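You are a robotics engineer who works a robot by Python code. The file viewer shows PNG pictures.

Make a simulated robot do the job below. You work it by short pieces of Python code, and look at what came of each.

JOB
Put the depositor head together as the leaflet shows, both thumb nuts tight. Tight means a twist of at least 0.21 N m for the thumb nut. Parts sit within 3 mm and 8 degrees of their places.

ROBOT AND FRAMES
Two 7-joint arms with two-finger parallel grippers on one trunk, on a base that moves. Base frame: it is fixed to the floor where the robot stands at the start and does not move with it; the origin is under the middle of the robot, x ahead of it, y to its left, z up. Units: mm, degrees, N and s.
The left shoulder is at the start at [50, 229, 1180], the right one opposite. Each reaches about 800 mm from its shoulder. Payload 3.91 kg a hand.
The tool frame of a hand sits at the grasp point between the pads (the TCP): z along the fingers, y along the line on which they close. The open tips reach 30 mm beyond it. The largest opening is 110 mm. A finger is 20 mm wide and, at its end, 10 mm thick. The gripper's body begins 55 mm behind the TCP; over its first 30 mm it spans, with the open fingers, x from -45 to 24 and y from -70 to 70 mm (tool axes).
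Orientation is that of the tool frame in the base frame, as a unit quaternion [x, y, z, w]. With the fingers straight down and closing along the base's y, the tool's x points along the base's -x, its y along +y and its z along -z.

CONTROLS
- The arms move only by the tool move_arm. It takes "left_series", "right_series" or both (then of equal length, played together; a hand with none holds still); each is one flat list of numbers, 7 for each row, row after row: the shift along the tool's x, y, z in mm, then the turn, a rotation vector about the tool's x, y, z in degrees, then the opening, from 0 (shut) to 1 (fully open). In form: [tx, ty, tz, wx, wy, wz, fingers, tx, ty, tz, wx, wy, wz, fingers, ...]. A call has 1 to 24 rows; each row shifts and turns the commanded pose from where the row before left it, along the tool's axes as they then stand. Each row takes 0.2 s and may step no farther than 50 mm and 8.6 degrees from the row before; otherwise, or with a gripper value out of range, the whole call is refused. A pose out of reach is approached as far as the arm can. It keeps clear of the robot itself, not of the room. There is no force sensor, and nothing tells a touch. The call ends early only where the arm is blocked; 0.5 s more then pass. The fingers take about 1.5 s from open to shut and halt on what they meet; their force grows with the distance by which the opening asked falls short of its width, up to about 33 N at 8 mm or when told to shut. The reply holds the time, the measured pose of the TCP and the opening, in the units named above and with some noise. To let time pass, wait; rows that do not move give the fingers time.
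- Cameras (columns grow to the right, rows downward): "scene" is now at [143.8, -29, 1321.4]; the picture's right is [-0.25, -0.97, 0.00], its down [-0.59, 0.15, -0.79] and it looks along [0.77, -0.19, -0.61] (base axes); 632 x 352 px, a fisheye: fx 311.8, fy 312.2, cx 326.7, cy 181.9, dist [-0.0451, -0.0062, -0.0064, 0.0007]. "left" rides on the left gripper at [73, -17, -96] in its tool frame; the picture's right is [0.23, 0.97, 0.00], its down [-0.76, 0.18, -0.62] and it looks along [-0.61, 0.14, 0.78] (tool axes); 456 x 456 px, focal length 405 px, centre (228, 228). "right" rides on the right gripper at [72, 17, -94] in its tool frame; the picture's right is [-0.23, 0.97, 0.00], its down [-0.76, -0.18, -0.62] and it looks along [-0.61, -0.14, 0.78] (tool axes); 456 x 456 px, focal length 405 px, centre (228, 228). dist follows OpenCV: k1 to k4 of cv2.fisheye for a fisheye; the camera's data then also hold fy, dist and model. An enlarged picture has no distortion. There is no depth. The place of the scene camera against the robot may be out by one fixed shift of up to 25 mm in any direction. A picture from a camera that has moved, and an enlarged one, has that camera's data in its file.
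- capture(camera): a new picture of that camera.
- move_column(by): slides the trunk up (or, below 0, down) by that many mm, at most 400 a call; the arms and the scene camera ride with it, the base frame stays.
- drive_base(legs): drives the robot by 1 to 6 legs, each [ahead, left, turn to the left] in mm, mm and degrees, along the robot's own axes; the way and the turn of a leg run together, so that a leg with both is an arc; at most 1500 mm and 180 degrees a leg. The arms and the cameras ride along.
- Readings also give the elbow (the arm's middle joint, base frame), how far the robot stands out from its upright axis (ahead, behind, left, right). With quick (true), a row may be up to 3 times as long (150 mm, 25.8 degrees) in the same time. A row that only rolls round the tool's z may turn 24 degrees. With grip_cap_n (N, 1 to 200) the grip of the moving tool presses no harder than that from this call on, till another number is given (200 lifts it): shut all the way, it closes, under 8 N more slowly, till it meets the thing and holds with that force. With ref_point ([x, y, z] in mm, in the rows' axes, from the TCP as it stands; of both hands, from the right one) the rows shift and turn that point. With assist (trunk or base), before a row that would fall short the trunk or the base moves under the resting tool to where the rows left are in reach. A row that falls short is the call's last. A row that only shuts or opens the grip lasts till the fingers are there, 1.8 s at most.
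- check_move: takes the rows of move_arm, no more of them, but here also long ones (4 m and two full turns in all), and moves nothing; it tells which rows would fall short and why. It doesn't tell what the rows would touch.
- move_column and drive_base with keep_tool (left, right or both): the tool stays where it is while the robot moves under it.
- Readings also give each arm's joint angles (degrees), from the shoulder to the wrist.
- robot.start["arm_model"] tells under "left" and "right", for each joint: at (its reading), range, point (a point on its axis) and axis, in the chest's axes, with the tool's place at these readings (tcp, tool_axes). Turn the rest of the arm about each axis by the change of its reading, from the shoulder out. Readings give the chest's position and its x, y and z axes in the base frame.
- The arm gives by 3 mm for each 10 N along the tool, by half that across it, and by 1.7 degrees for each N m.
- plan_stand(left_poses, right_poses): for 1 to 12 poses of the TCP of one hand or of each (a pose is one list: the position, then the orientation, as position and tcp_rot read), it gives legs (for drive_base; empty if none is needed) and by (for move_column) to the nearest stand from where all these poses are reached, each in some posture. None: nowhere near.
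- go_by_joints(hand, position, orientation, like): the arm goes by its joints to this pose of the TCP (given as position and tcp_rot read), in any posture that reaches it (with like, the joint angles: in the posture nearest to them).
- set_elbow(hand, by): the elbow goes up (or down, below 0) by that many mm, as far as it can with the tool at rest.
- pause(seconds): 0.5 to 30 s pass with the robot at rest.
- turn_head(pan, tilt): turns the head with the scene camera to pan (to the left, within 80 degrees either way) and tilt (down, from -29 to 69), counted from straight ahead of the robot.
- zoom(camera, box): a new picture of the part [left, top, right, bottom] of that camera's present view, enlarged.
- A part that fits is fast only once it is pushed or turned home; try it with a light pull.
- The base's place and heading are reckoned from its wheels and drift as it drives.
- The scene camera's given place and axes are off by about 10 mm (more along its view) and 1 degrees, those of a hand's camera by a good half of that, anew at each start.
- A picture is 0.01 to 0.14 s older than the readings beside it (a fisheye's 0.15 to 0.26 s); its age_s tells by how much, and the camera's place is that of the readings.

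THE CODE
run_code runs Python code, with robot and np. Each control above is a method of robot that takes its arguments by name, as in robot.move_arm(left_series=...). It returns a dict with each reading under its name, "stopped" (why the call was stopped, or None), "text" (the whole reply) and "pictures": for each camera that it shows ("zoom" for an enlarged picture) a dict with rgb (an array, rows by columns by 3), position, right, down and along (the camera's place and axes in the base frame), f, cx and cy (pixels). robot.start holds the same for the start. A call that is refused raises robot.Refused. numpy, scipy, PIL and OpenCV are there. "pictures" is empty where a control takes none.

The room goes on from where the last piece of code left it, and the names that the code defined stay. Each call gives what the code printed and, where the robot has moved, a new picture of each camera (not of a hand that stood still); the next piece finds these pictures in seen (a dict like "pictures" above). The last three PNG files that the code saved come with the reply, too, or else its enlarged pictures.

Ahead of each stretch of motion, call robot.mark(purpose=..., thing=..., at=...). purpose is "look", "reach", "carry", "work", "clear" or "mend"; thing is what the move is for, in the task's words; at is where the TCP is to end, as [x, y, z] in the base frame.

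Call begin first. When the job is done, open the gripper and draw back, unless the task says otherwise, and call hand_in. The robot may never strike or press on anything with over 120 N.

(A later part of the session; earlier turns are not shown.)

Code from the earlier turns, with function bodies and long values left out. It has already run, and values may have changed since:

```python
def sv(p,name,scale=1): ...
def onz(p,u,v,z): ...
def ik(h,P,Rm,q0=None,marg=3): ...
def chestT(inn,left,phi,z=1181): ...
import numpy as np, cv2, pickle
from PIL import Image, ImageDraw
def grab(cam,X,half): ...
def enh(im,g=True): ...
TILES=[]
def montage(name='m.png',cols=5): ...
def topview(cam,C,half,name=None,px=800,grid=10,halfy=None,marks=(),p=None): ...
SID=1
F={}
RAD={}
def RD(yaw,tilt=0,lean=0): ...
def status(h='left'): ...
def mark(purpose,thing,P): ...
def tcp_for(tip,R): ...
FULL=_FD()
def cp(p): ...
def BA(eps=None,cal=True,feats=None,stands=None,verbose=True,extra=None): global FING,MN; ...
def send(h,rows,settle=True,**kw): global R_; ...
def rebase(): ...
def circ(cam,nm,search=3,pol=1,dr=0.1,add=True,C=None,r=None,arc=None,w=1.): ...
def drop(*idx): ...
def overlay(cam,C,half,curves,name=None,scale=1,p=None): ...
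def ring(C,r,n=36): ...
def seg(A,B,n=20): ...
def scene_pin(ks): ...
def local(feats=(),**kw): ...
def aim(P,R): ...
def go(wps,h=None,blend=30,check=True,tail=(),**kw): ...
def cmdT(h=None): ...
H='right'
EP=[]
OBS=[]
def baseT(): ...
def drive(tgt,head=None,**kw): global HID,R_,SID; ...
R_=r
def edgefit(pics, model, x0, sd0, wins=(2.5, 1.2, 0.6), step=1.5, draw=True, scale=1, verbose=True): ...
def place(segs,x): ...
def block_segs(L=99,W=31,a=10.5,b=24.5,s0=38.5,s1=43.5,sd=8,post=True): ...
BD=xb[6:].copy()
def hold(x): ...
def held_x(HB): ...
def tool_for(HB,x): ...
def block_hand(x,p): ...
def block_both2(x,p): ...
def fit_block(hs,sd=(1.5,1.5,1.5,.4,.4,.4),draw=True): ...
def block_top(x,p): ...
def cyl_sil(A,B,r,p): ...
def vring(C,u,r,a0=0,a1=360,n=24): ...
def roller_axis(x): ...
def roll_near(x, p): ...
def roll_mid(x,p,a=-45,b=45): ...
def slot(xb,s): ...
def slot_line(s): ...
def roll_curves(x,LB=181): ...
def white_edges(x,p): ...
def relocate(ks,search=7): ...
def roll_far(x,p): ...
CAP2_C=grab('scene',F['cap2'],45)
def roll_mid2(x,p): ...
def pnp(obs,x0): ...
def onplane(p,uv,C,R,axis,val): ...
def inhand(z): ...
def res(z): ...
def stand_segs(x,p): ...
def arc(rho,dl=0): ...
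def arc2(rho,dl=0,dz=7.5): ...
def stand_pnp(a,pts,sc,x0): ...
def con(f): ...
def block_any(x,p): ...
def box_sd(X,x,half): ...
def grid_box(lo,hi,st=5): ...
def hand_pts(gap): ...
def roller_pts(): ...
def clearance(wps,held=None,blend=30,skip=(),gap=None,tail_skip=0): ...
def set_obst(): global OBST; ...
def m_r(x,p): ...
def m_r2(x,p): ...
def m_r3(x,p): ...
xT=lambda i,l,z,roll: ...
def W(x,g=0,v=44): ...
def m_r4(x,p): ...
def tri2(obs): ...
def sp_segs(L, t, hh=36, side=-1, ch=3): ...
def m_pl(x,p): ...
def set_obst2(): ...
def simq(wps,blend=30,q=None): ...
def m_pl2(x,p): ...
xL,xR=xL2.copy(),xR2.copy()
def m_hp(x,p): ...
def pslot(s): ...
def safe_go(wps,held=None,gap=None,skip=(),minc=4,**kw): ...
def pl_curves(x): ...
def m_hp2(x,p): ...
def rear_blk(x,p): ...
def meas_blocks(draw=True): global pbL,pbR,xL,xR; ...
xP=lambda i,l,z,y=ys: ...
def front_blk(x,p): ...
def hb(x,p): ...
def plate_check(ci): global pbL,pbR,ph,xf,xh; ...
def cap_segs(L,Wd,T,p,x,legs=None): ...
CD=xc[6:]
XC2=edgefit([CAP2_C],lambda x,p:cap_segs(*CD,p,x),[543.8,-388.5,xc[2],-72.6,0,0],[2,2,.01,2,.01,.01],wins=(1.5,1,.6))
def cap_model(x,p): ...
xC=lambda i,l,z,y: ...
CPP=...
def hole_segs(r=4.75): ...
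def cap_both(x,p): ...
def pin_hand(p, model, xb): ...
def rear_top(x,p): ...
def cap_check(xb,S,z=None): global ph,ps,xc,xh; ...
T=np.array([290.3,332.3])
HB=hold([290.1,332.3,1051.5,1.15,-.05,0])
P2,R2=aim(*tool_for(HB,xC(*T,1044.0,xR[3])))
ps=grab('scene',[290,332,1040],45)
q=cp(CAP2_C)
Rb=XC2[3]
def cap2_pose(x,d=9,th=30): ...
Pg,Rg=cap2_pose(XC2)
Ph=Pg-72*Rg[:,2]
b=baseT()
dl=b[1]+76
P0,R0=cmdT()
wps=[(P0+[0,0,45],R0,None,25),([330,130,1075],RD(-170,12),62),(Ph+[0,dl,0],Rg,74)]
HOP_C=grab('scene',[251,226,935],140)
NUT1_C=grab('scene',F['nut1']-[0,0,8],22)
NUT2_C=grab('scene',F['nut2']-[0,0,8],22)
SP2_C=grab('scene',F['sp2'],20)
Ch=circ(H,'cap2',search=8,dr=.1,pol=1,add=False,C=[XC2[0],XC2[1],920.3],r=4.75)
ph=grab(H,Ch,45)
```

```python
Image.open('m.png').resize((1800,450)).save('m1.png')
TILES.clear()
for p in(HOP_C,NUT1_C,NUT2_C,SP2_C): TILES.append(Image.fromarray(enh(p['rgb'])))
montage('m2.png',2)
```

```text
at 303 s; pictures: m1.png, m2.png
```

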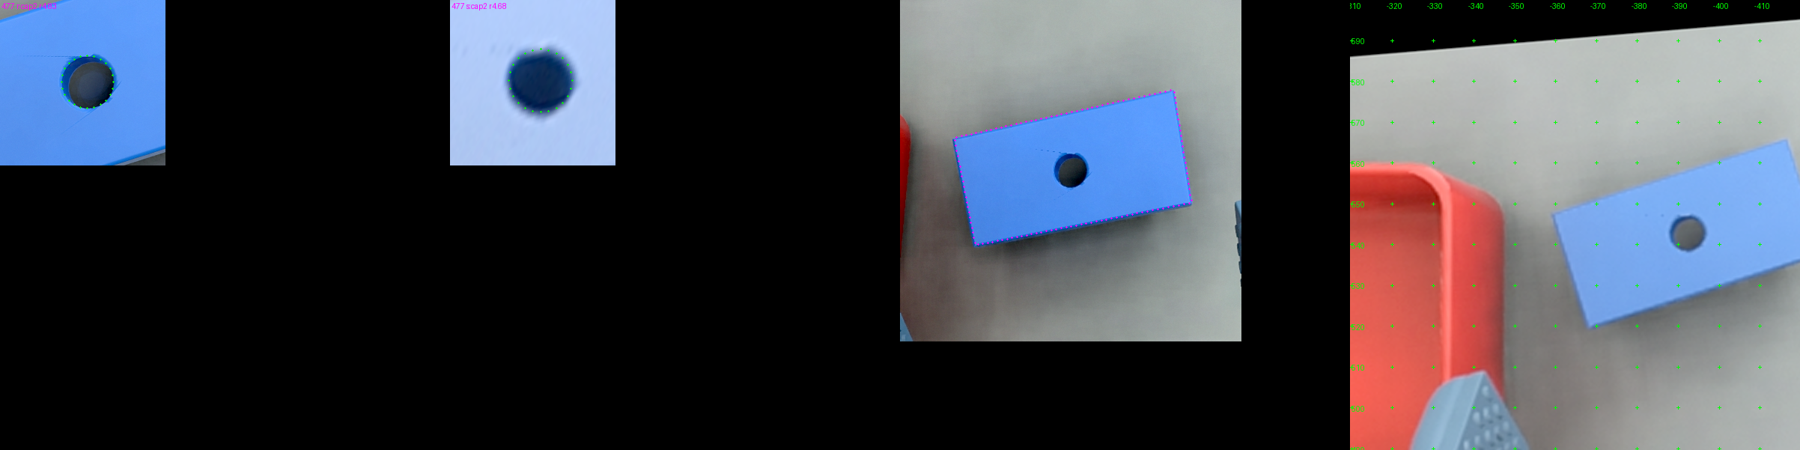

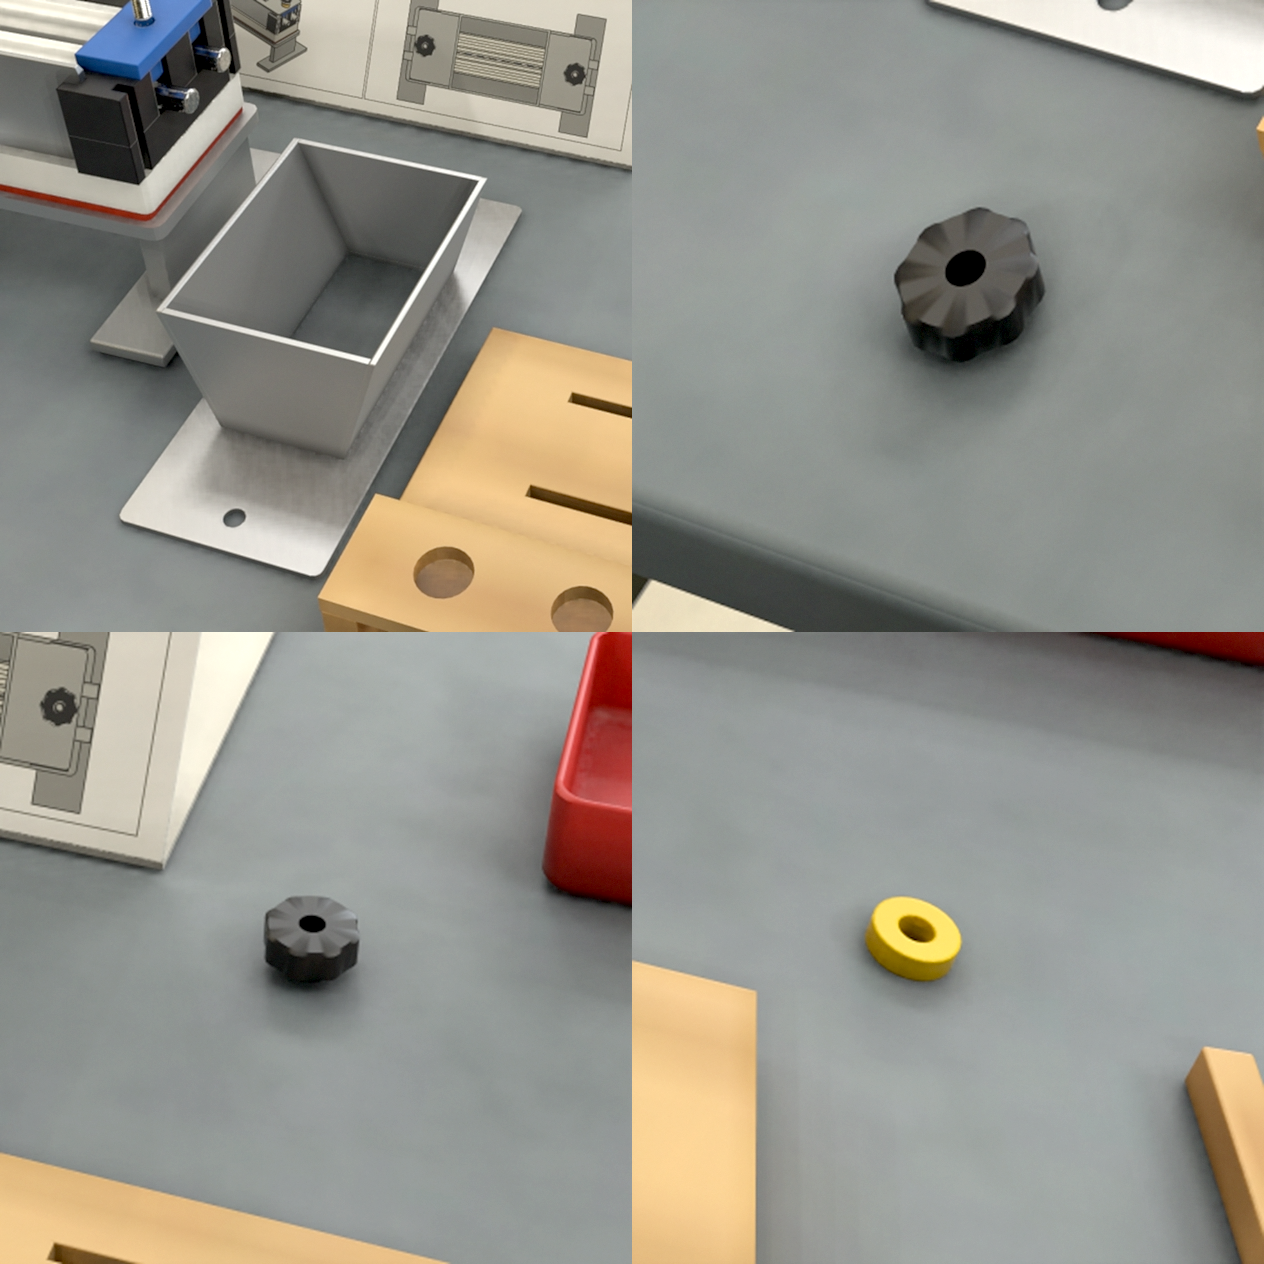

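```python
rebase(); XC2=np.array([545.1,-389.75,920.3,-72.25,0,0]); F['sp2'][:2]=[304.8,-188.6]
OBST['tray']=([508,-158,919,0,0,0],[52,177,19])
Pg,Rg=cap2_pose(XC2,d=9.3,th=33)
wps=[(Pg-30*Rg[:,2],Rg,74,30),(Pg,Rg,74,14)]
simq(wps)
safe_go(wps,minc=3)
ph=grab(H,XC2[:3],50); TILES.clear()
xc2h=edgefit([ph],lambda x,p:cap_segs(*CD,p,x)[:2]+place(hole_segs(),x),XC2,[2,2,.01,.5,.01,.01],wins=(3,2,1,.6),step=.8,scale=1.5)
montage('m.png'); print(hold(xc2h)[0], Rg.T@(XC2[:3]-Pg))
```

```text
[ 508. -402.  993.] [  79.   95. -108.   46.  -51.   42.  -31.] 0.0
[ 519. -398.  969.] [  71.   89. -111.   39.  -35.   38.  -40.] 0.0
[ 525. -396.  957.] [  67.   86. -112.   34.  -26.   38.  -45.] 0.0
[ 532. -394.  947.] [  62.   81. -114.   27.  -17.   40.  -49.] 0.0
[ 535. -393.  942.] [  59.   78. -114.   22.  -12.   41.  -51.] 0.0
clearance (mm,row of 5): [(('hand', 'tray'), (5.6, 5.0)), (('hand', 'table'), (11.0, 5.0))]
ep 87 5 rows; meas-cmd [-0.35 -0.48  0.26] [ 0.13  0.14 -0.12]
t 304.6 at [ 534.8  -393.42  941.87] ypr [-162.47   32.9     0.2 ] gap 74.0 q [  64.   79. -122.   24.   -9.   41.  -51.] chest z 1255.6 stopped None
edgefit [ 544.49 -390.17  920.3   -72.23    0.      0.  ] sd [0.04 0.11 0.01 0.08 0.01 0.01] n [(197, 198)] med 0.06
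[-3.14 -0.1  23.66] [-2.84 -0.   23.56]
at 305 s; pictures: scene, right, m.png
```

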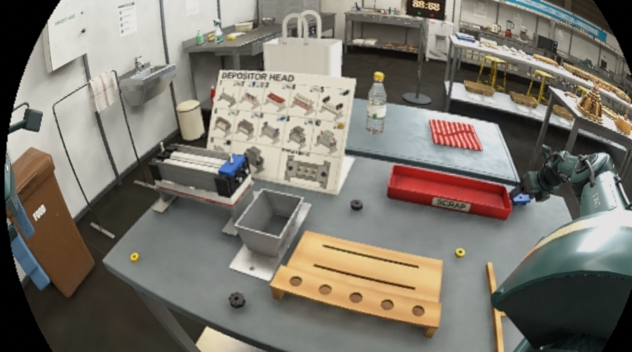

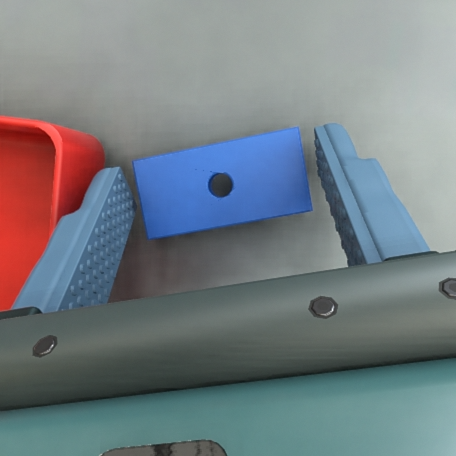

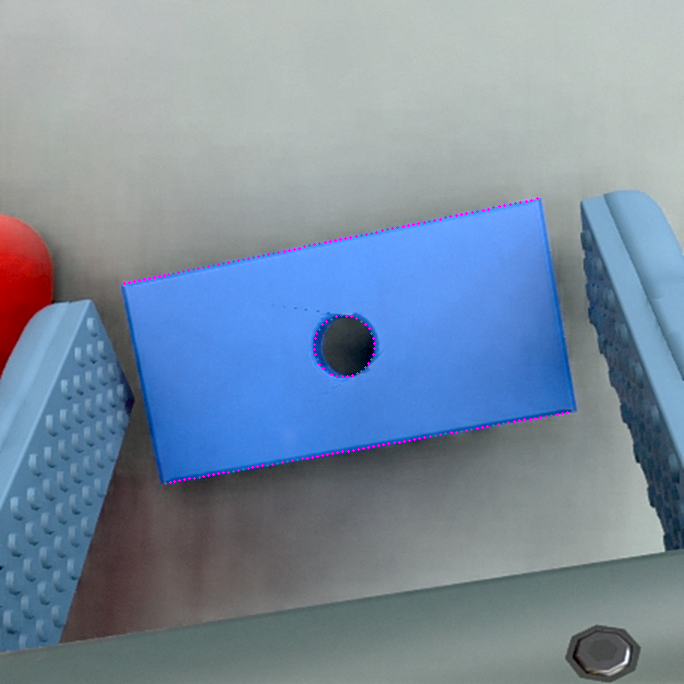

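```python
send(H,[[0]*6+[0]]); status(H)
ph=grab(H,XC2[:3],50); TILES.clear()
xc2=edgefit([ph],lambda x,p:cap_segs(*CD,p,x)[:2]+place(hole_segs(),x),xc2h,[2,2,.01,.5,.01,.01],wins=(2,1,.6),step=.8,scale=1.5)
montage('m.png'); HB=hold(xc2); print(HB)
print(tool_for(HB,xC(288.3,548,1084,1.7))[1][:,2])
for l in(215,230,250):
    c,Rc=chestT(-302,l,49.5,1255); out=[]
    for nm,P,R,q0 in[('sL',[288,548,1100],RD(-90),[95,30,-90,45,-90,100,0]),('nut1',[58.5,217,937],RD(-100),[95,90,-110,130,-100,70,0]),('sp2',[305,-189,932],RD(-120),[85,120,-100,60,-90,70,-50]),('sp1',[54,506,932],RD(-60),[85,40,-100,100,-100,70,0])]:
        q_,e=ik(H,Rc.T@(np.array(P)-c),Rc.T@R,q0=q0); print(l,nm,q_.round(),round(e,1))
```

```text
t 306.0 at [ 534.82 -393.53  941.86] ypr [-162.47   32.91    0.19] gap 64.8 q [  64.   79. -122.   24.   -9.   41.  -51.] chest z 1255.6 stopped None
edgefit [ 544.61 -390.63  920.3   -72.23    0.      0.  ] sd [0.05 0.12 0.01 0.08 0.01 0.01] n [(197, 198)] med 0.07
(array([-3.15,  0.27, 23.65]), array([[ 0.  ,  0.84,  0.54],
       [ 1.  , -0.  , -0.  ],
       [-0.  ,  0.54, -0.84]]))
[-0.02  0.54 -0.84]
215 sL [ 93.  20. -89.  40. -90.  94. -21.] 0.0
215 nut1 [ 106.   73. -144.  141. -117.   63.   42.] 9.2
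215 sp2 [  86.  118. -116.   73.  -79.   63.  -58.] 0.0
215 sp1 [  73.   26.  -92.   93. -106.   82.   -2.] 0.0
230 sL [ 93.  24. -89.  47. -90.  94. -18.] 0.0
230 nut1 [ 106.   78. -144.  141. -117.   64.   37.] 14.6
230 sp2 [  87.  118. -116.   70.  -78.   63.  -62.] 0.0
230 sp1 [  78.   28.  -99.   97. -102.   77.   -0.] 0.0
250 sL [ 93.  29. -89.  54. -90.  94. -16.] 0.0
250 nut1 [ 105.   85. -144.  141. -117.   66.   30.] 21.0
250 sp2 [  89.  118. -118.   66.  -77.   64.  -66.] 0.0
250 sp1 [  80.   31. -101.  101. -102.   75.    2.] 0.0
at 306 s; pictures: scene, right, m.png
```

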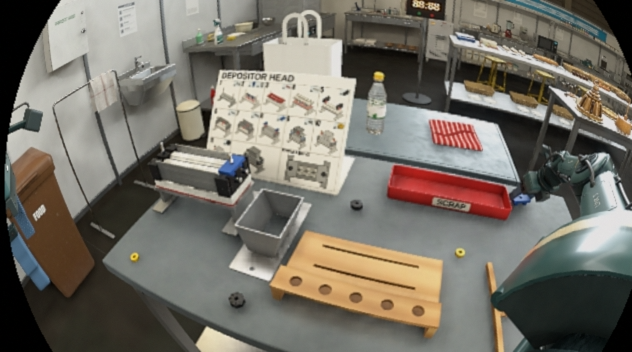

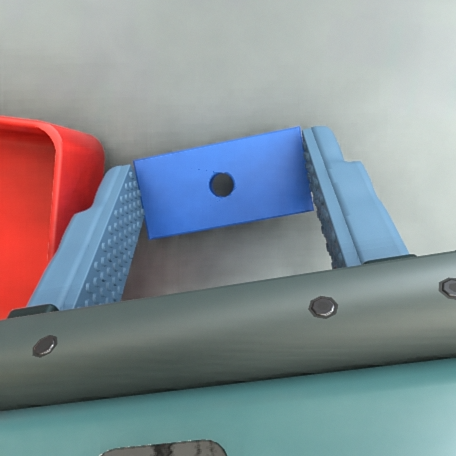

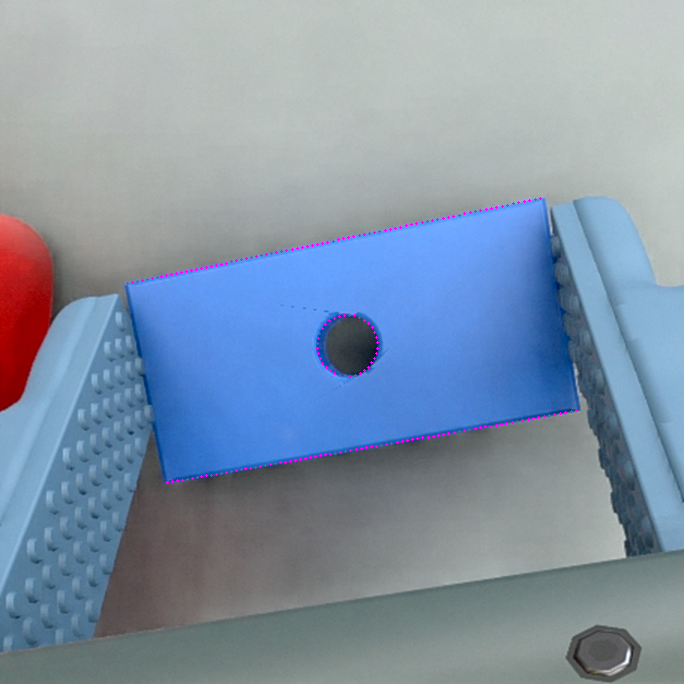

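```python
P0,R0=cmdT(); b=baseT(); dl=250-b[1]; di=-302-b[0]
wps=[(P0-40*R0[:,2]+[0,0,12],R0,0,22),W(xC(370,-120,1050,-40)),W(xC(288.3-di,545-dl,1114,1.7))]
simq(wps)
mark('carry','blue cap',tool_for(HB,xC(288.3,548,1046,1.7))[0])
safe_go(wps,held=CPP,gap=65,skip=('table',),minc=3)
ph=grab(H,held_x(HB)[:3],50); sv(ph,'m.png')
```

```text
[ 530. -395.  953.] [  68.   83. -118.   30.  -19.   39.  -48.] 0.0
[ 521. -397.  972.] [  71.   89. -110.   39.  -36.   38.  -40.] 0.0
[ 506. -385.  991.] [  74.   96. -104.   51.  -51.   38.  -30.] 0.0
[ 486. -349. 1003.] [  75.  101. -100.   64.  -63.   38.  -22.] 0.0
[ 466. -313. 1014.] [ 73. 104. -95.  74. -70.  38. -17.] 0.0
[ 447. -278. 1025.] [ 73. 106. -92.  82. -76.  40. -12.] 0.0
[ 427. -242. 1036.] [ 73. 107. -90.  89. -80.  41.  -8.] 0.0
[ 407. -206. 1047.] [ 73. 107. -87.  96. -84.  43.  -4.] 0.0
[ 387. -170. 1058.] [ 73. 106. -85. 101. -87.  46.  -1.] 0.0
[ 368. -134. 1069.] [ 74. 105. -82. 105. -89.  48.   2.] 0.0
[ 355.  -95. 1078.] [ 74. 101. -80. 107. -90.  51.   3.] 0.0
[ 346.  -54. 1086.] [ 74.  95. -77. 107. -91.  54.   3.] 0.0
[ 336.  -13. 1093.] [ 74.  90. -75. 106. -91.  57.   2.] 0.0
[ 327.   27. 1101.] [ 76.  83. -74. 104. -91.  60.   1.] 0.0
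[ 317.   68. 1109.] [ 77.  77. -73. 101. -91.  62.  -1.] 0.0
[ 308.  108. 1116.] [ 79.  70. -73.  97. -91.  65.  -3.] 0.0
[ 298.  149. 1124.] [ 82.  63. -74.  92. -90.  66.  -7.] 0.0
[ 289.  189. 1132.] [ 84.  55. -75.  86. -88.  68. -11.] 0.0
[ 284.  210. 1136.] [ 85.  52. -76.  82. -87.  68. -13.] 0.0
clearance (mm,row of 19): [(('hand', 'tray'), (10.3, 0.2)), (('held', 'tray'), (17.3, 3.5))]
ep 89 19 rows; meas-cmd [1.17 1.36 1.08] [-0.11 -0.14 -0.23]
t 310.9 at [ 285.09  210.99 1136.64] ypr [-88.68  32.79   0.03] gap 64.8 q [ 89.  52. -81.  82. -84.  66. -13.] chest z 1256.2 stopped None
at 311 s; pictures: scene, right, m.png
```

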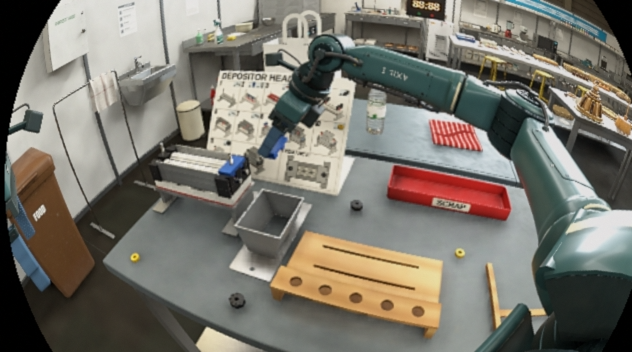

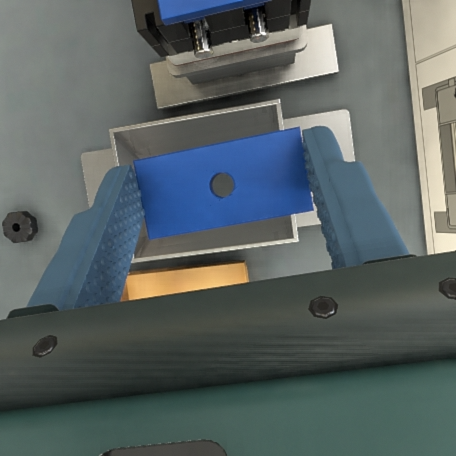

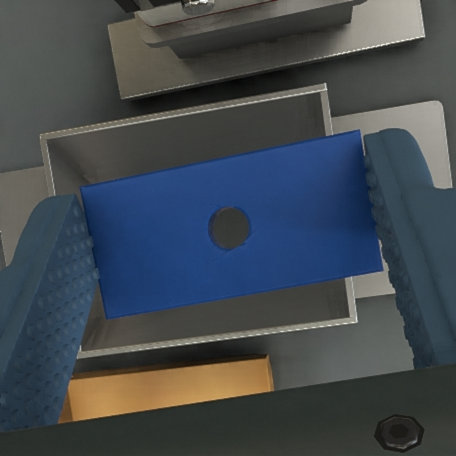

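```python
scene_pin(['hopA','nut1','rk1','rk3','rk5']); circ(H,'nut1',search=2.5,dr=.06,pol=1); local()
HOP_H=grab(H,[251,226,975],95); HOP_C2=grab('scene',[251,226,945],110); NUT1_H=grab(H,F['nut1'],24)
drive((-302,250,b[2]))
relocate(['hopA','sp1','rk1','rk2','rk3'],search=9); print(baseT()); rebase(); TILES.clear()
xh=held_x(HB); print(xh)
sv(FULL[H],'h.png',1.5)
```

```text
right nut1 [ 57.94 217.62 916.97] d [-0.58  0.43] r 4.34
rms 0.07 worst [(89, 's', 'nut1', 0.12), (89, 's', 'hopA', 0.09), (89, 's', 'rk5', 0.05), (89, 's', 'rk3', 0.04)]
tool [ 285.33  210.63 1136.46] [-88.66  32.78  -0.  ] sd [0.41 0.35 0.5  0.07 0.06 0.08] dl [ 0.83 -0.48 -0.94 -0.05 -0.06  0.06] stand [-490.01  139.55   11.84]
from [-306.5  -75.2   49.2] leg [249.2 208.9   0. ]
stopped None []
base [-296.7  255.6   49.7]
t 313.9 at [ 288.74  543.22 1136.38] ypr [-88.38  32.83  -0.01] gap 64.8 q [ 89.  52. -81.  82. -85.  66. -13.] chest z 1256.5 stopped None
scene hopA [142.23 231.22 903.05] d [-0.54  3.08] r 4.74
scene sp1 [ 53.71 509.67 908.62] d [-0.71  3.29] r 4.53
scene rk1 [115.78 121.98 946.02] d [-0.55  2.98] r 11.45
scene rk2 [114.65  67.24 946.06] d [-0.36  3.13] r 11.30
scene rk3 [122.54  10.56 945.93] d [8.8 1.4] r 12.21
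rms 3.41 worst [(90, 's', 'rk3', 7.62), (90, 's', 'rk1', 0.21), (90, 's', 'sp1', 0.1), (90, 's', 'hopA', 0.1)]
tool [ 289.69  540.22 1136.36] [-88.5   32.88   0.  ] sd [0.56 0.56 0.55 0.08 0.08 0.08] dl [-0.09 -0.02  0.26  0.06  0.02 -0.02] stand [-489.64  137.6    11.76]
scene rk3 rejected [ 2.1 -2.   0. ]
rms 0.06 worst [(90, 's', 'hopA', 0.1), (90, 's', 'sp1', 0.05), (90, 's', 'rk2', 0.05), (90, 's', 'rk1', 0.01)]
tool [ 289.75  540.2  1136.36] [-88.46  32.88   0.  ] sd [0.56 0.56 0.55 0.08 0.08 0.08] dl [-0.09 -0.02  0.26  0.06  0.02 -0.02] stand [-489.25  136.93   11.8 ]
(np.float64(-295.86749919373165), np.float64(252.83978685462702), np.float64(49.704208412447024))
[ 289.74  550.4  1114.79    1.68   -0.16   -0.02]
at 314 s; pictures: scene, right, left, h.png
```

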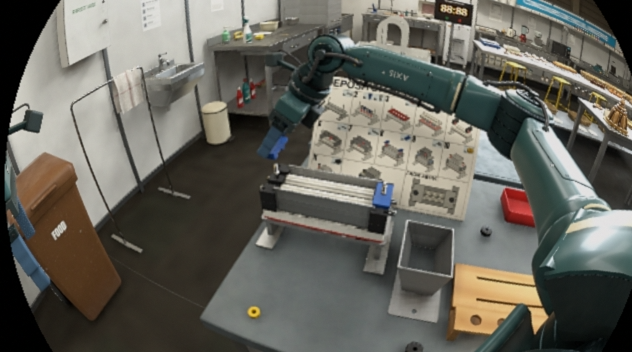

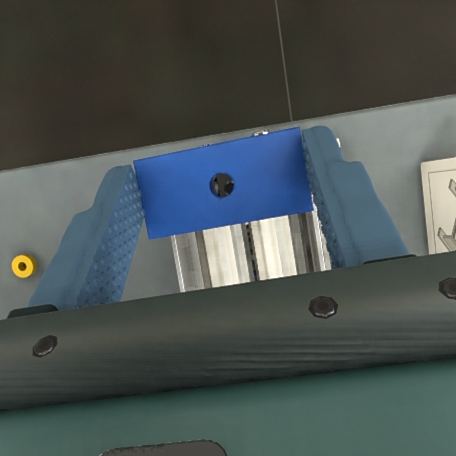

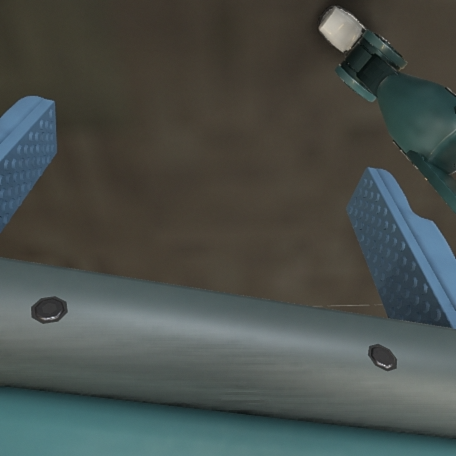

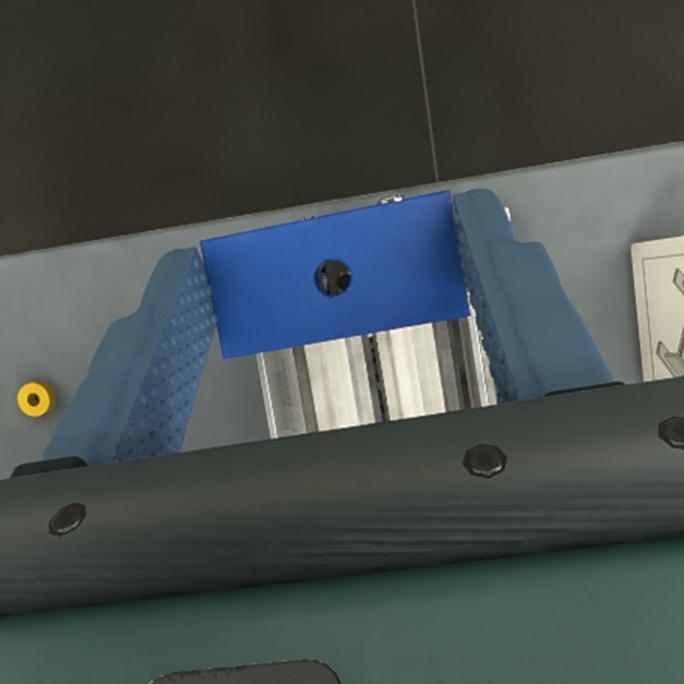

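```python
TILES.clear()
circ(H,'sp1',search=2.5,dr=.06,pol=1); BA(eps=[len(EP)-1],cal=False,feats=[],stands=[SID]); rebase()
for k in('sL','sR'): circ('scene',k,search=2,dr=.1,pol=0,add=False)
meas_blocks(draw=False)
def cap_both2(x,p):
    a,b=CD[0]/2,CD[1]/2
    if p['cam']!='scene': return place([((-a+2,t*b,0),(a-2,t*b,0)) for t in(-1,1)]+hole_segs(),x)
    return place([((a,-b+1,0),(a,b-1,0)),((-a,-b,-CD[2]),(-a,b,-CD[2])),((-a+8,-b,0),(a,-b,0)),((-a,-b,-CD[2]),(a,-b,-CD[2]))]+hole_segs(),x)
xh=held_x(HB); print(xh)
ph=grab(H,xh[:3],45); ps=grab('scene',xh[:3]-[0,0,12],45); TILES.clear()
xc=edgefit([ps,ph],cap_both2,xh,[2,2,2,.5,.5,1],wins=(1.5,.8,.5),step=.8,scale=1.4); montage('m.png')
```

```text
right sp1 [ 55.09 507.99 908.62] d [0.67 1.62] r 4.54
rms 0.07 worst [(90, 's', 'hopA', 0.11), (90, 's', 'rk2', 0.07), (90, 's', 'sp1', 0.06), (90, 's', 'rk1', 0.02)]
tool [ 289.24  538.86 1136.44] [-88.43  32.86   0.02] sd [0.51 0.52 0.53 0.08 0.08 0.08] dl [-0.22 -0.2   0.34  0.04  0.04  0.  ] stand [-489.5   135.49   11.83]
scene sL [ 286.57  545.89 1069.8 ] d [-1.77 -2.02] r 3.07
scene sR [ 290.64  332.18 1069.81] d [0.19 0.19] r 3.08
edgefit [ 287.68  548.72 1036.37    1.54    0.03    0.  ] sd [0.06 0.11 0.02 0.13 0.02 0.02] n [(215, 248)] med 0.11
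edgefit [ 290.35  332.16 1036.24    0.83    0.05    0.  ] sd [0.08 0.08 0.02 0.1  0.02 0.02] n [(139, 249)] med 0.11
[ 289.22  549.05 1114.87    1.72   -0.14   -0.04]
edgefit [ 289.24  549.01 1113.33    1.78   -0.13   -0.04] sd [0.09 0.03 0.08 0.09 0.12 0.38] n [(187, 264), (178, 188)] med 0.10
at 314 s; pictures: m.png
```

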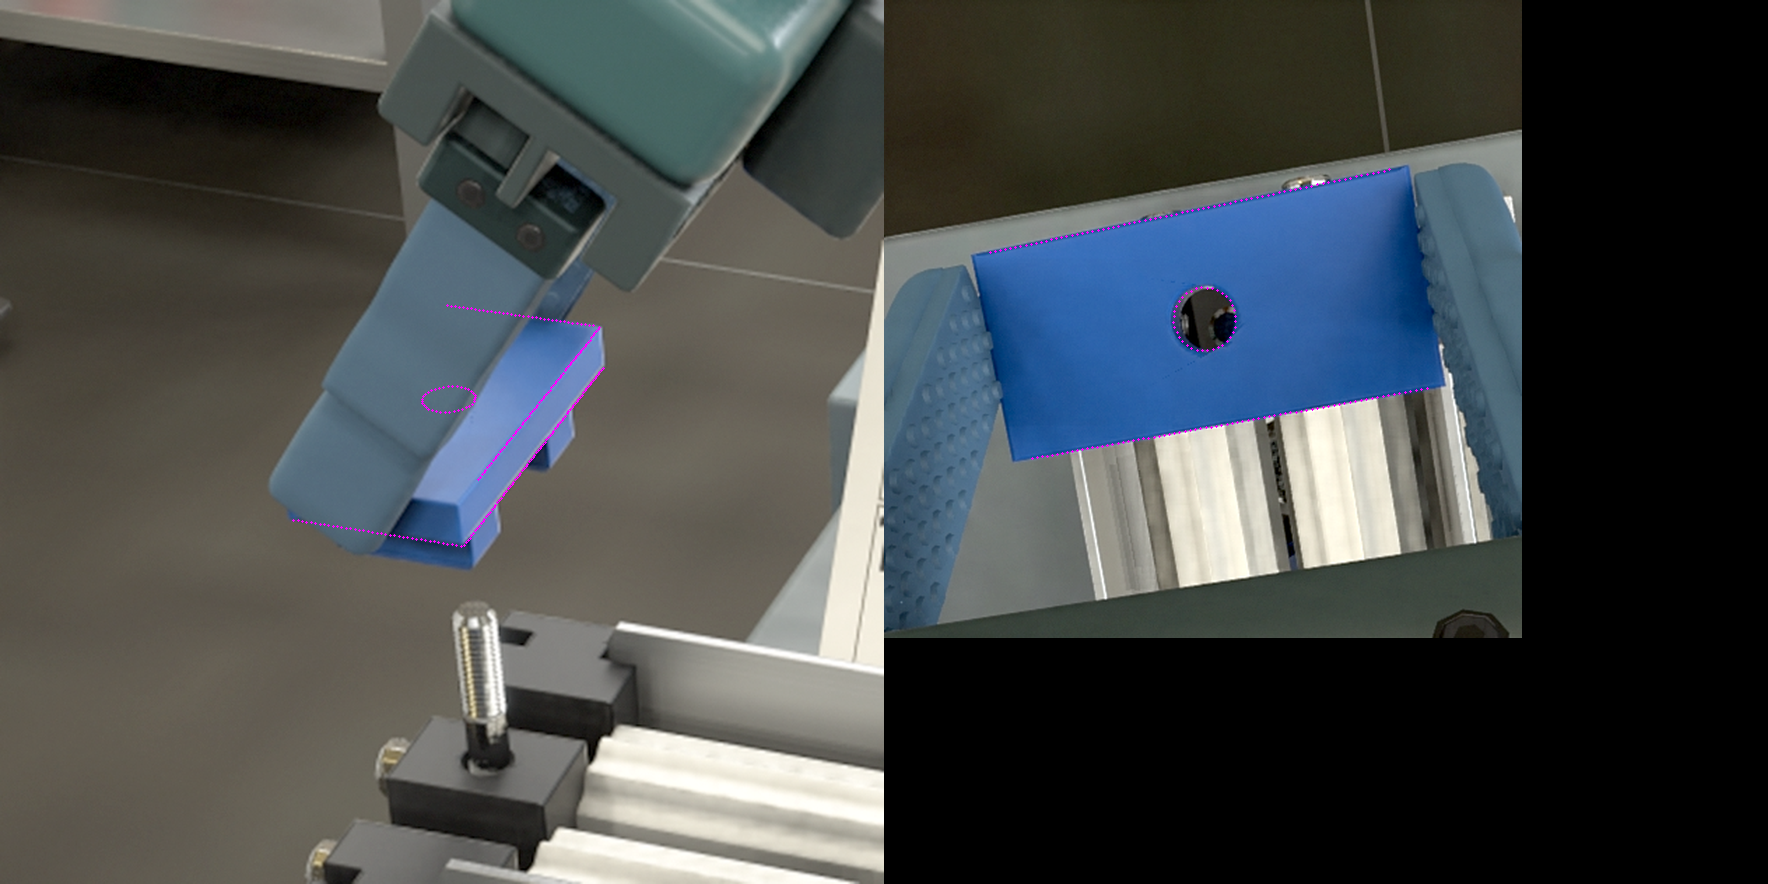

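```python
HB=hold(xc); S=F['sL']
P1,R1=aim(*tool_for(HB,xC(288.3,548.1,1081.5,1.5)))
go([(P1,R1,0,14)])
def cap_check2():
    global ph,ps,xh,xc
    scene_pin(['hopA','sp1','rk1']); circ(H,'sp1',search=2.5,dr=.06,pol=1); local(); TILES.clear()
    xh=held_x(HB); print('kin',xh)
    ph=grab(H,xh[:3],45); ps=grab('scene',xh[:3]-[0,0,12],45)
    xc=edgefit([ps,ph],cap_both2,xh,[2,2,2,.5,.5,1],wins=(1.5,.8,.5),step=.8,scale=1.2,draw=False)
    overlay(None,None,None,[np.concatenate([seg(*s,n=12) for s in cap_segs(*CD,ps,xc)]),ring(S,3)],p=ps,scale=1.2)
    overlay(H,S,10,[ring(xc[:3],4.75),ring(S,3)],scale=1.6)
    montage('m.png')
cap_check2()
```

```text
ep 91 4 rows; meas-cmd [ 1.09 -1.91 -0.45] [-0.05 -0.14  0.33]
t 316.3 at [ 289.4   536.02 1104.16] ypr [-88.37  32.84   0.01] gap 64.8 q [ 86.  53. -82.  83. -86.  62. -13.] chest z 1256.4 stopped None
scene hopA rejected [ 0.  -1.3  0. ]
scene rk1 rejected [ 0.1 -1.3  0. ]
sp1 not in view of right
rms 0.01 worst [(91, 's', 'sp1', 0.01)]
tool [ 289.4   536.09 1104.18] [-88.42  32.91   0.03] sd [0.56 0.56 0.55 0.08 0.08 0.08] dl [-0.03 -0.34 -0.42  0.08  0.04  0.02] stand [-489.5   135.49   11.83]
kin [ 289.4   546.26 1081.08    1.8    -0.12    0.  ]
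edgefit [ 289.38  546.33 1082.95    1.73    0.31   -1.52] sd [0.09 0.03 0.09 0.08 0.19 0.39] n [(176, 264), (186, 188)] med 0.08
at 316 s; pictures: scene, right, m.png
```

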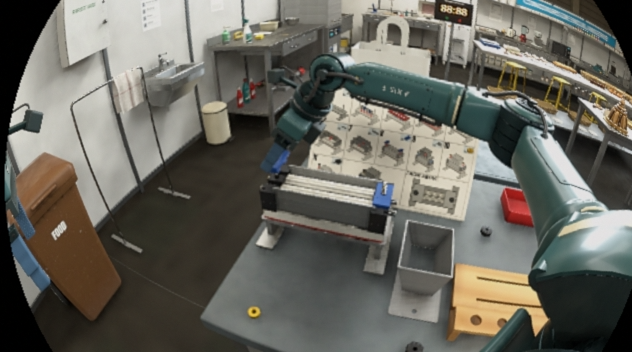

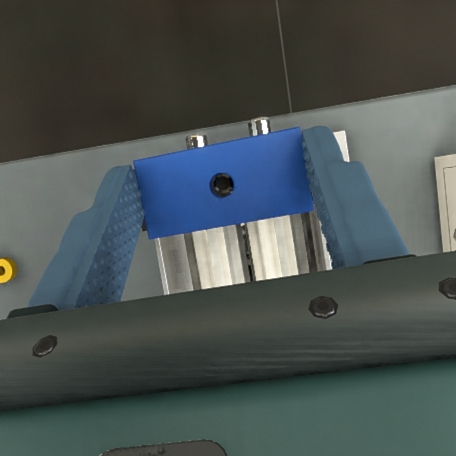

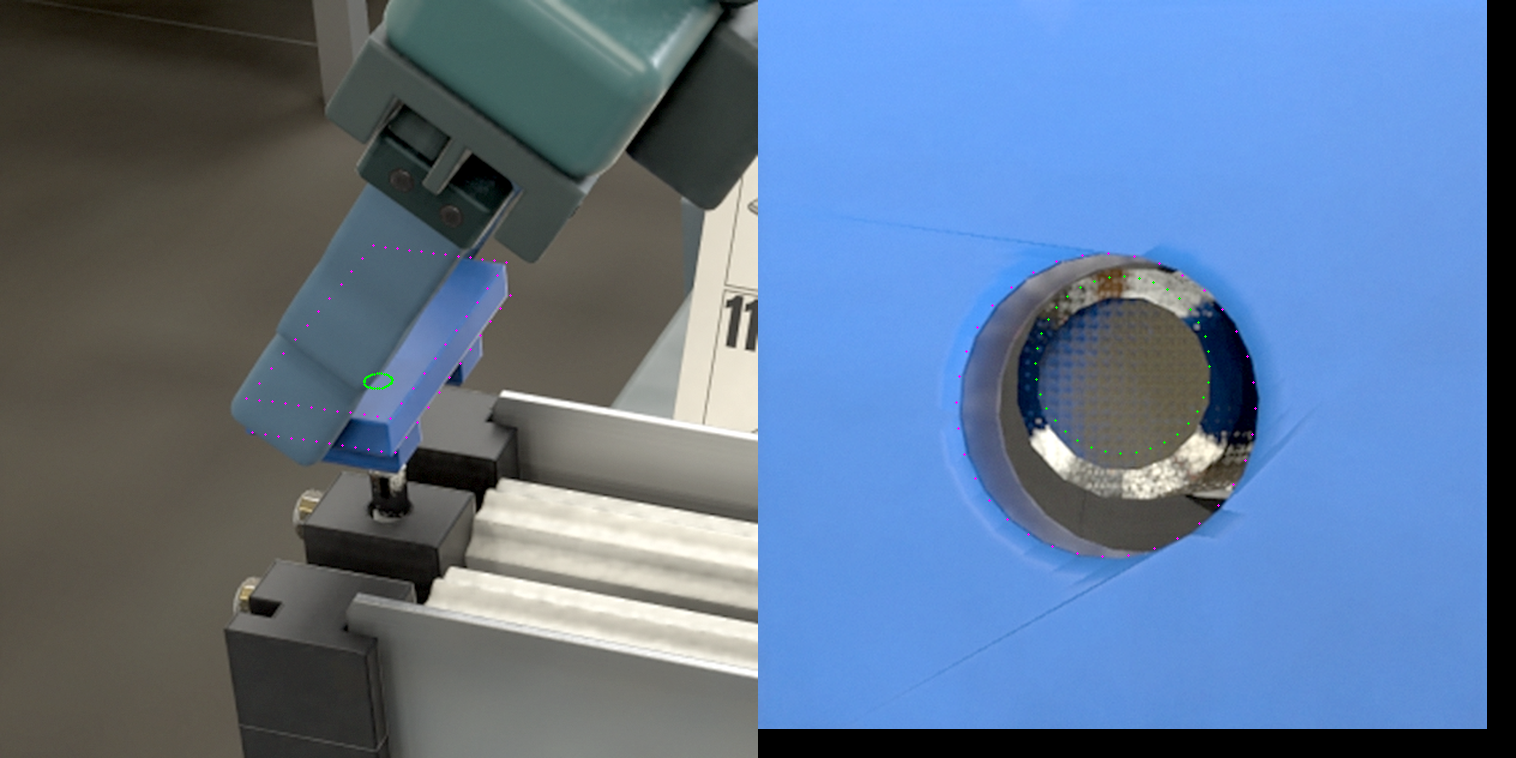

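```python
drop(len(OBS)-1)
for k in['hopA','sp1','rk1','rk2']: circ('scene',k,search=2.5,dr=.05,pol=1 if RAD[k]<6 else 0)
circ(H,'sL',search=1.5,dr=.08,pol=0,r=2.95)
BA(eps=[len(EP)-1],cal=False,feats=[],stands=[SID]); 
xh=held_x(HB); print(xh)
montage('m.png',3)
```

```text
scene hopA [142.9  227.75 903.05] d [ 0.12 -0.39] r 4.73
scene sp1 [ 54.43 506.33 908.62] d [ 0.   -0.04] r 4.50
scene rk1 [116.48 118.57 946.02] d [ 0.15 -0.42] r 11.45
scene rk2 [115.2   63.72 946.06] d [ 0.18 -0.39] r 11.41
right sL [ 288.31  547.28 1069.8 ] d [-0.03 -0.64] r 2.94
rms 0.04 worst [(91, 's', 'hopA', 0.08), (91, 's', 'sp1', 0.04), (91, 's', 'rk2', 0.04), (91, 's', 'rk1', 0.01)]
tool [ 289.44  536.73 1104.19] [-88.45  32.9    0.04] sd [0.51 0.52 0.55 0.08 0.08 0.08] dl [-0.11 -0.42 -0.41  0.08  0.04  0.02] stand [-489.62  136.64   11.8 ]
[ 289.43  546.9  1081.08    1.76   -0.12    0.  ]
at 316 s; pictures: m.png
```

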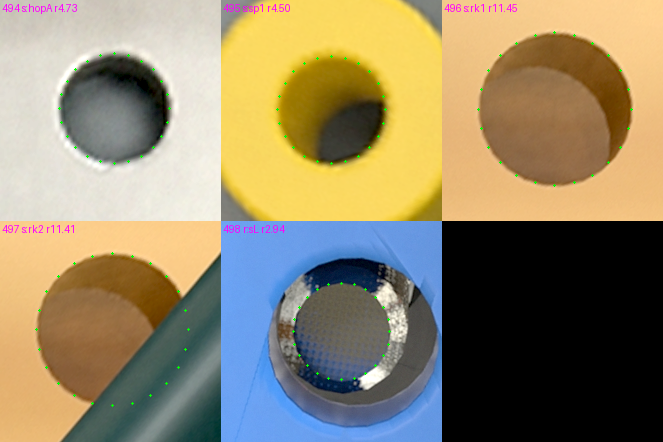

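```python
T=np.array([288.0,548.1])
P1,R1=aim(*tool_for(HB,xC(*T,1079,1.5))); P2,R2=aim(*tool_for(HB,xC(*T,1059.5,1.5)))
go([(P1,R1,0,4),(P2,R2,0,7)],blend=1)
def cap_check2():
    global ph,ps,xh,xc
    scene_pin(['hopA','sp1','rk1']); TILES.clear(); circ(H,'sL',search=1.5,dr=.08,pol=0,r=2.95); local()
    xh=held_x(HB); print('kin',xh)
    ph=grab(H,xh[:3],45); ps=grab('scene',xh[:3]-[0,0,12],45)
    xc=edgefit([ps,ph],cap_both2,xh,[2,2,2,.5,.5,1],wins=(1.5,.8,.5),step=.8,scale=1.2,draw=False)
    overlay(None,None,None,[np.concatenate([seg(*s,n=12) for s in cap_segs(*CD,ps,xc)]),ring(S,3)],p=ps,scale=1)
    overlay(None,None,None,[ring(xc[:3],4.75),ring(S,3)],p=ph,scale=1.3)
    montage('m.png',3)
cap_check2()
```

```text
ep 92 5 rows; meas-cmd [ 0.47 -1.38  1.37] [ 0.08 -0.28  0.22]
t 318.1 at [ 287.43  538.48 1084.4 ] ypr [-88.39  32.98  -0.16] gap 64.8 q [ 84.  53. -83.  84. -87.  59. -13.] chest z 1256.5 stopped None
right sL [ 288.33  548.28 1069.8 ] d [-0.    0.37] r 2.97
rms 0.04 worst [(92, 's', 'hopA', 0.07), (92, 's', 'sp1', 0.04), (92, 's', 'rk1', 0.03), (92, 'r', 'sL', 0.01)]
tool [ 287.43  538.11 1084.39] [-88.44  33.02  -0.14] sd [0.11 0.09 0.55 0.08 0.08 0.08] dl [-0.49 -0.95 -0.11  0.03  0.04 -0.03] stand [-489.62  136.64   11.8 ]
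kin [ 287.5   548.34 1061.31    1.68   -0.27    0.12]
edgefit [ 287.06  548.32 1061.26    1.53   -0.24    0.55] sd [0.09 0.03 0.1  0.1  0.16 0.47] n [(171, 264), (184, 188)] med 0.11
at 318 s; pictures: scene, right, m.png
```

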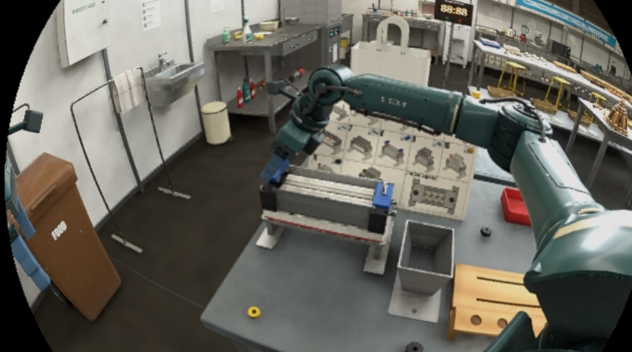

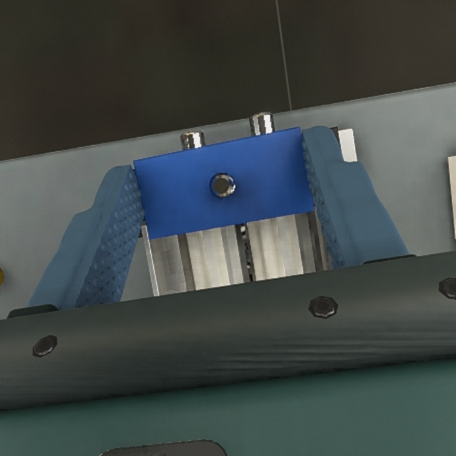

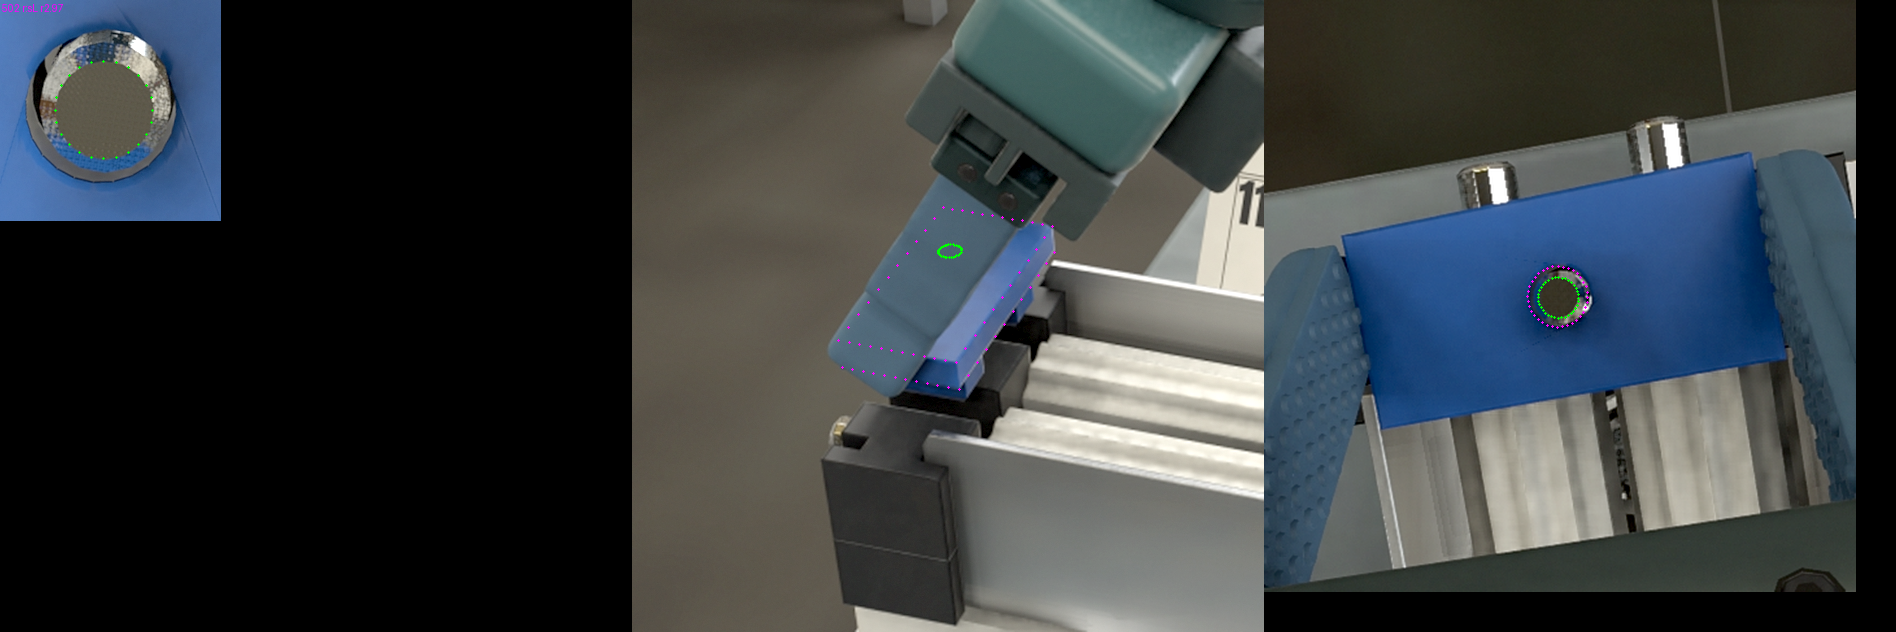

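```python
P2,R2=aim(*tool_for(HB,xC(287.8,548.2,1046.3,1.5)))
go([(P2,R2,0,6)])
cap_check2()
```

```text
ep 93 4 rows; meas-cmd [ 0.21 -1.72 10.42] [ 0.88 -0.57  0.25]
t 319.6 at [ 287.54  538.06 1078.46] ypr [-88.15  33.77  -0.54] gap 64.8 q [ 82.  53. -82.  84. -88.  58. -14.] chest z 1256.4 stopped None
right sL [ 288.61  548.17 1069.8 ] d [0.27 0.25] r 2.96
rms 0.02 worst [(93, 's', 'sp1', 0.02), (93, 's', 'hopA', 0.02), (93, 'r', 'sL', 0.01), (93, 's', 'rk1', 0.01)]
tool [ 287.27  537.81 1078.46] [-88.17  33.81  -0.55] sd [0.11 0.1  0.55 0.08 0.08 0.08] dl [-0.4  -0.62  0.16  0.01 -0.11  0.01] stand [-489.62  136.64   11.8 ]
kin [ 287.47  548.35 1055.53    1.71   -0.61    0.91]
edgefit [ 287.06  548.35 1055.83    1.57   -0.63    0.78] sd [0.11 0.03 0.1  0.09 0.18 0.42] n [(175, 264), (174, 188)] med 0.10
at 320 s; pictures: scene, right, m.png
```

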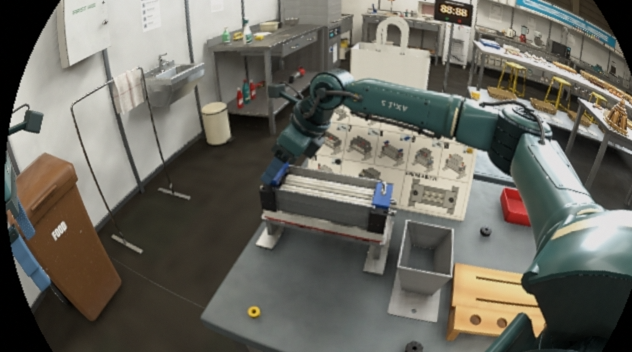

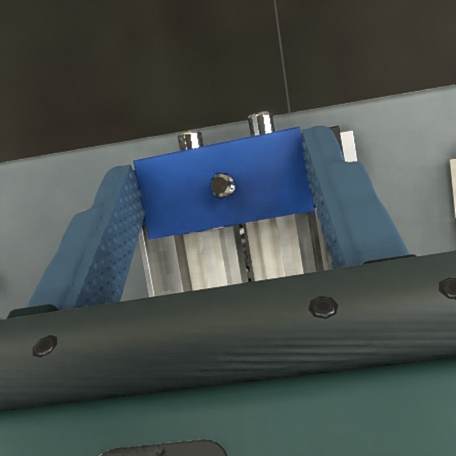

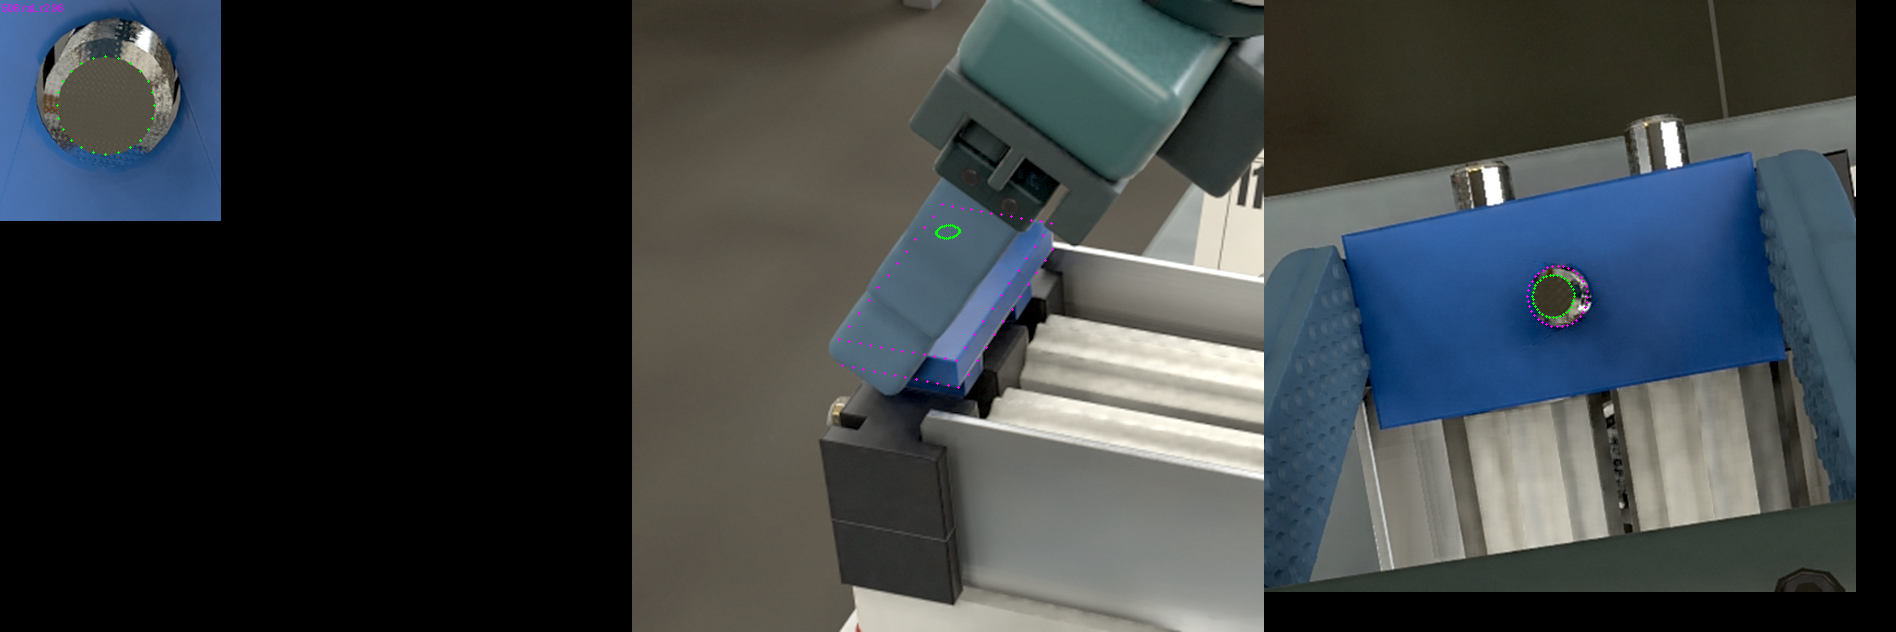

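```python
TILES.clear()
pa=grab('scene',[272,540,1038],14); pb=grab('scene',[305,540,1038],14)
for p in(pa,pb): TILES.append(Image.fromarray(enh(p['rgb'])).resize((900,900),Image.LANCZOS))
montage('m.png')
print(pa['rgb'].shape)
ph=grab(H,[288,570,1030],35); overlay(None,None,None,[np.concatenate([seg(*s,n=8) for s in place(block_segs(*BD),xL)])],p=ph,scale=2,name='h.png')
```

```text
(632, 632, 3)
at 320 s; pictures: m.png, h.png
```

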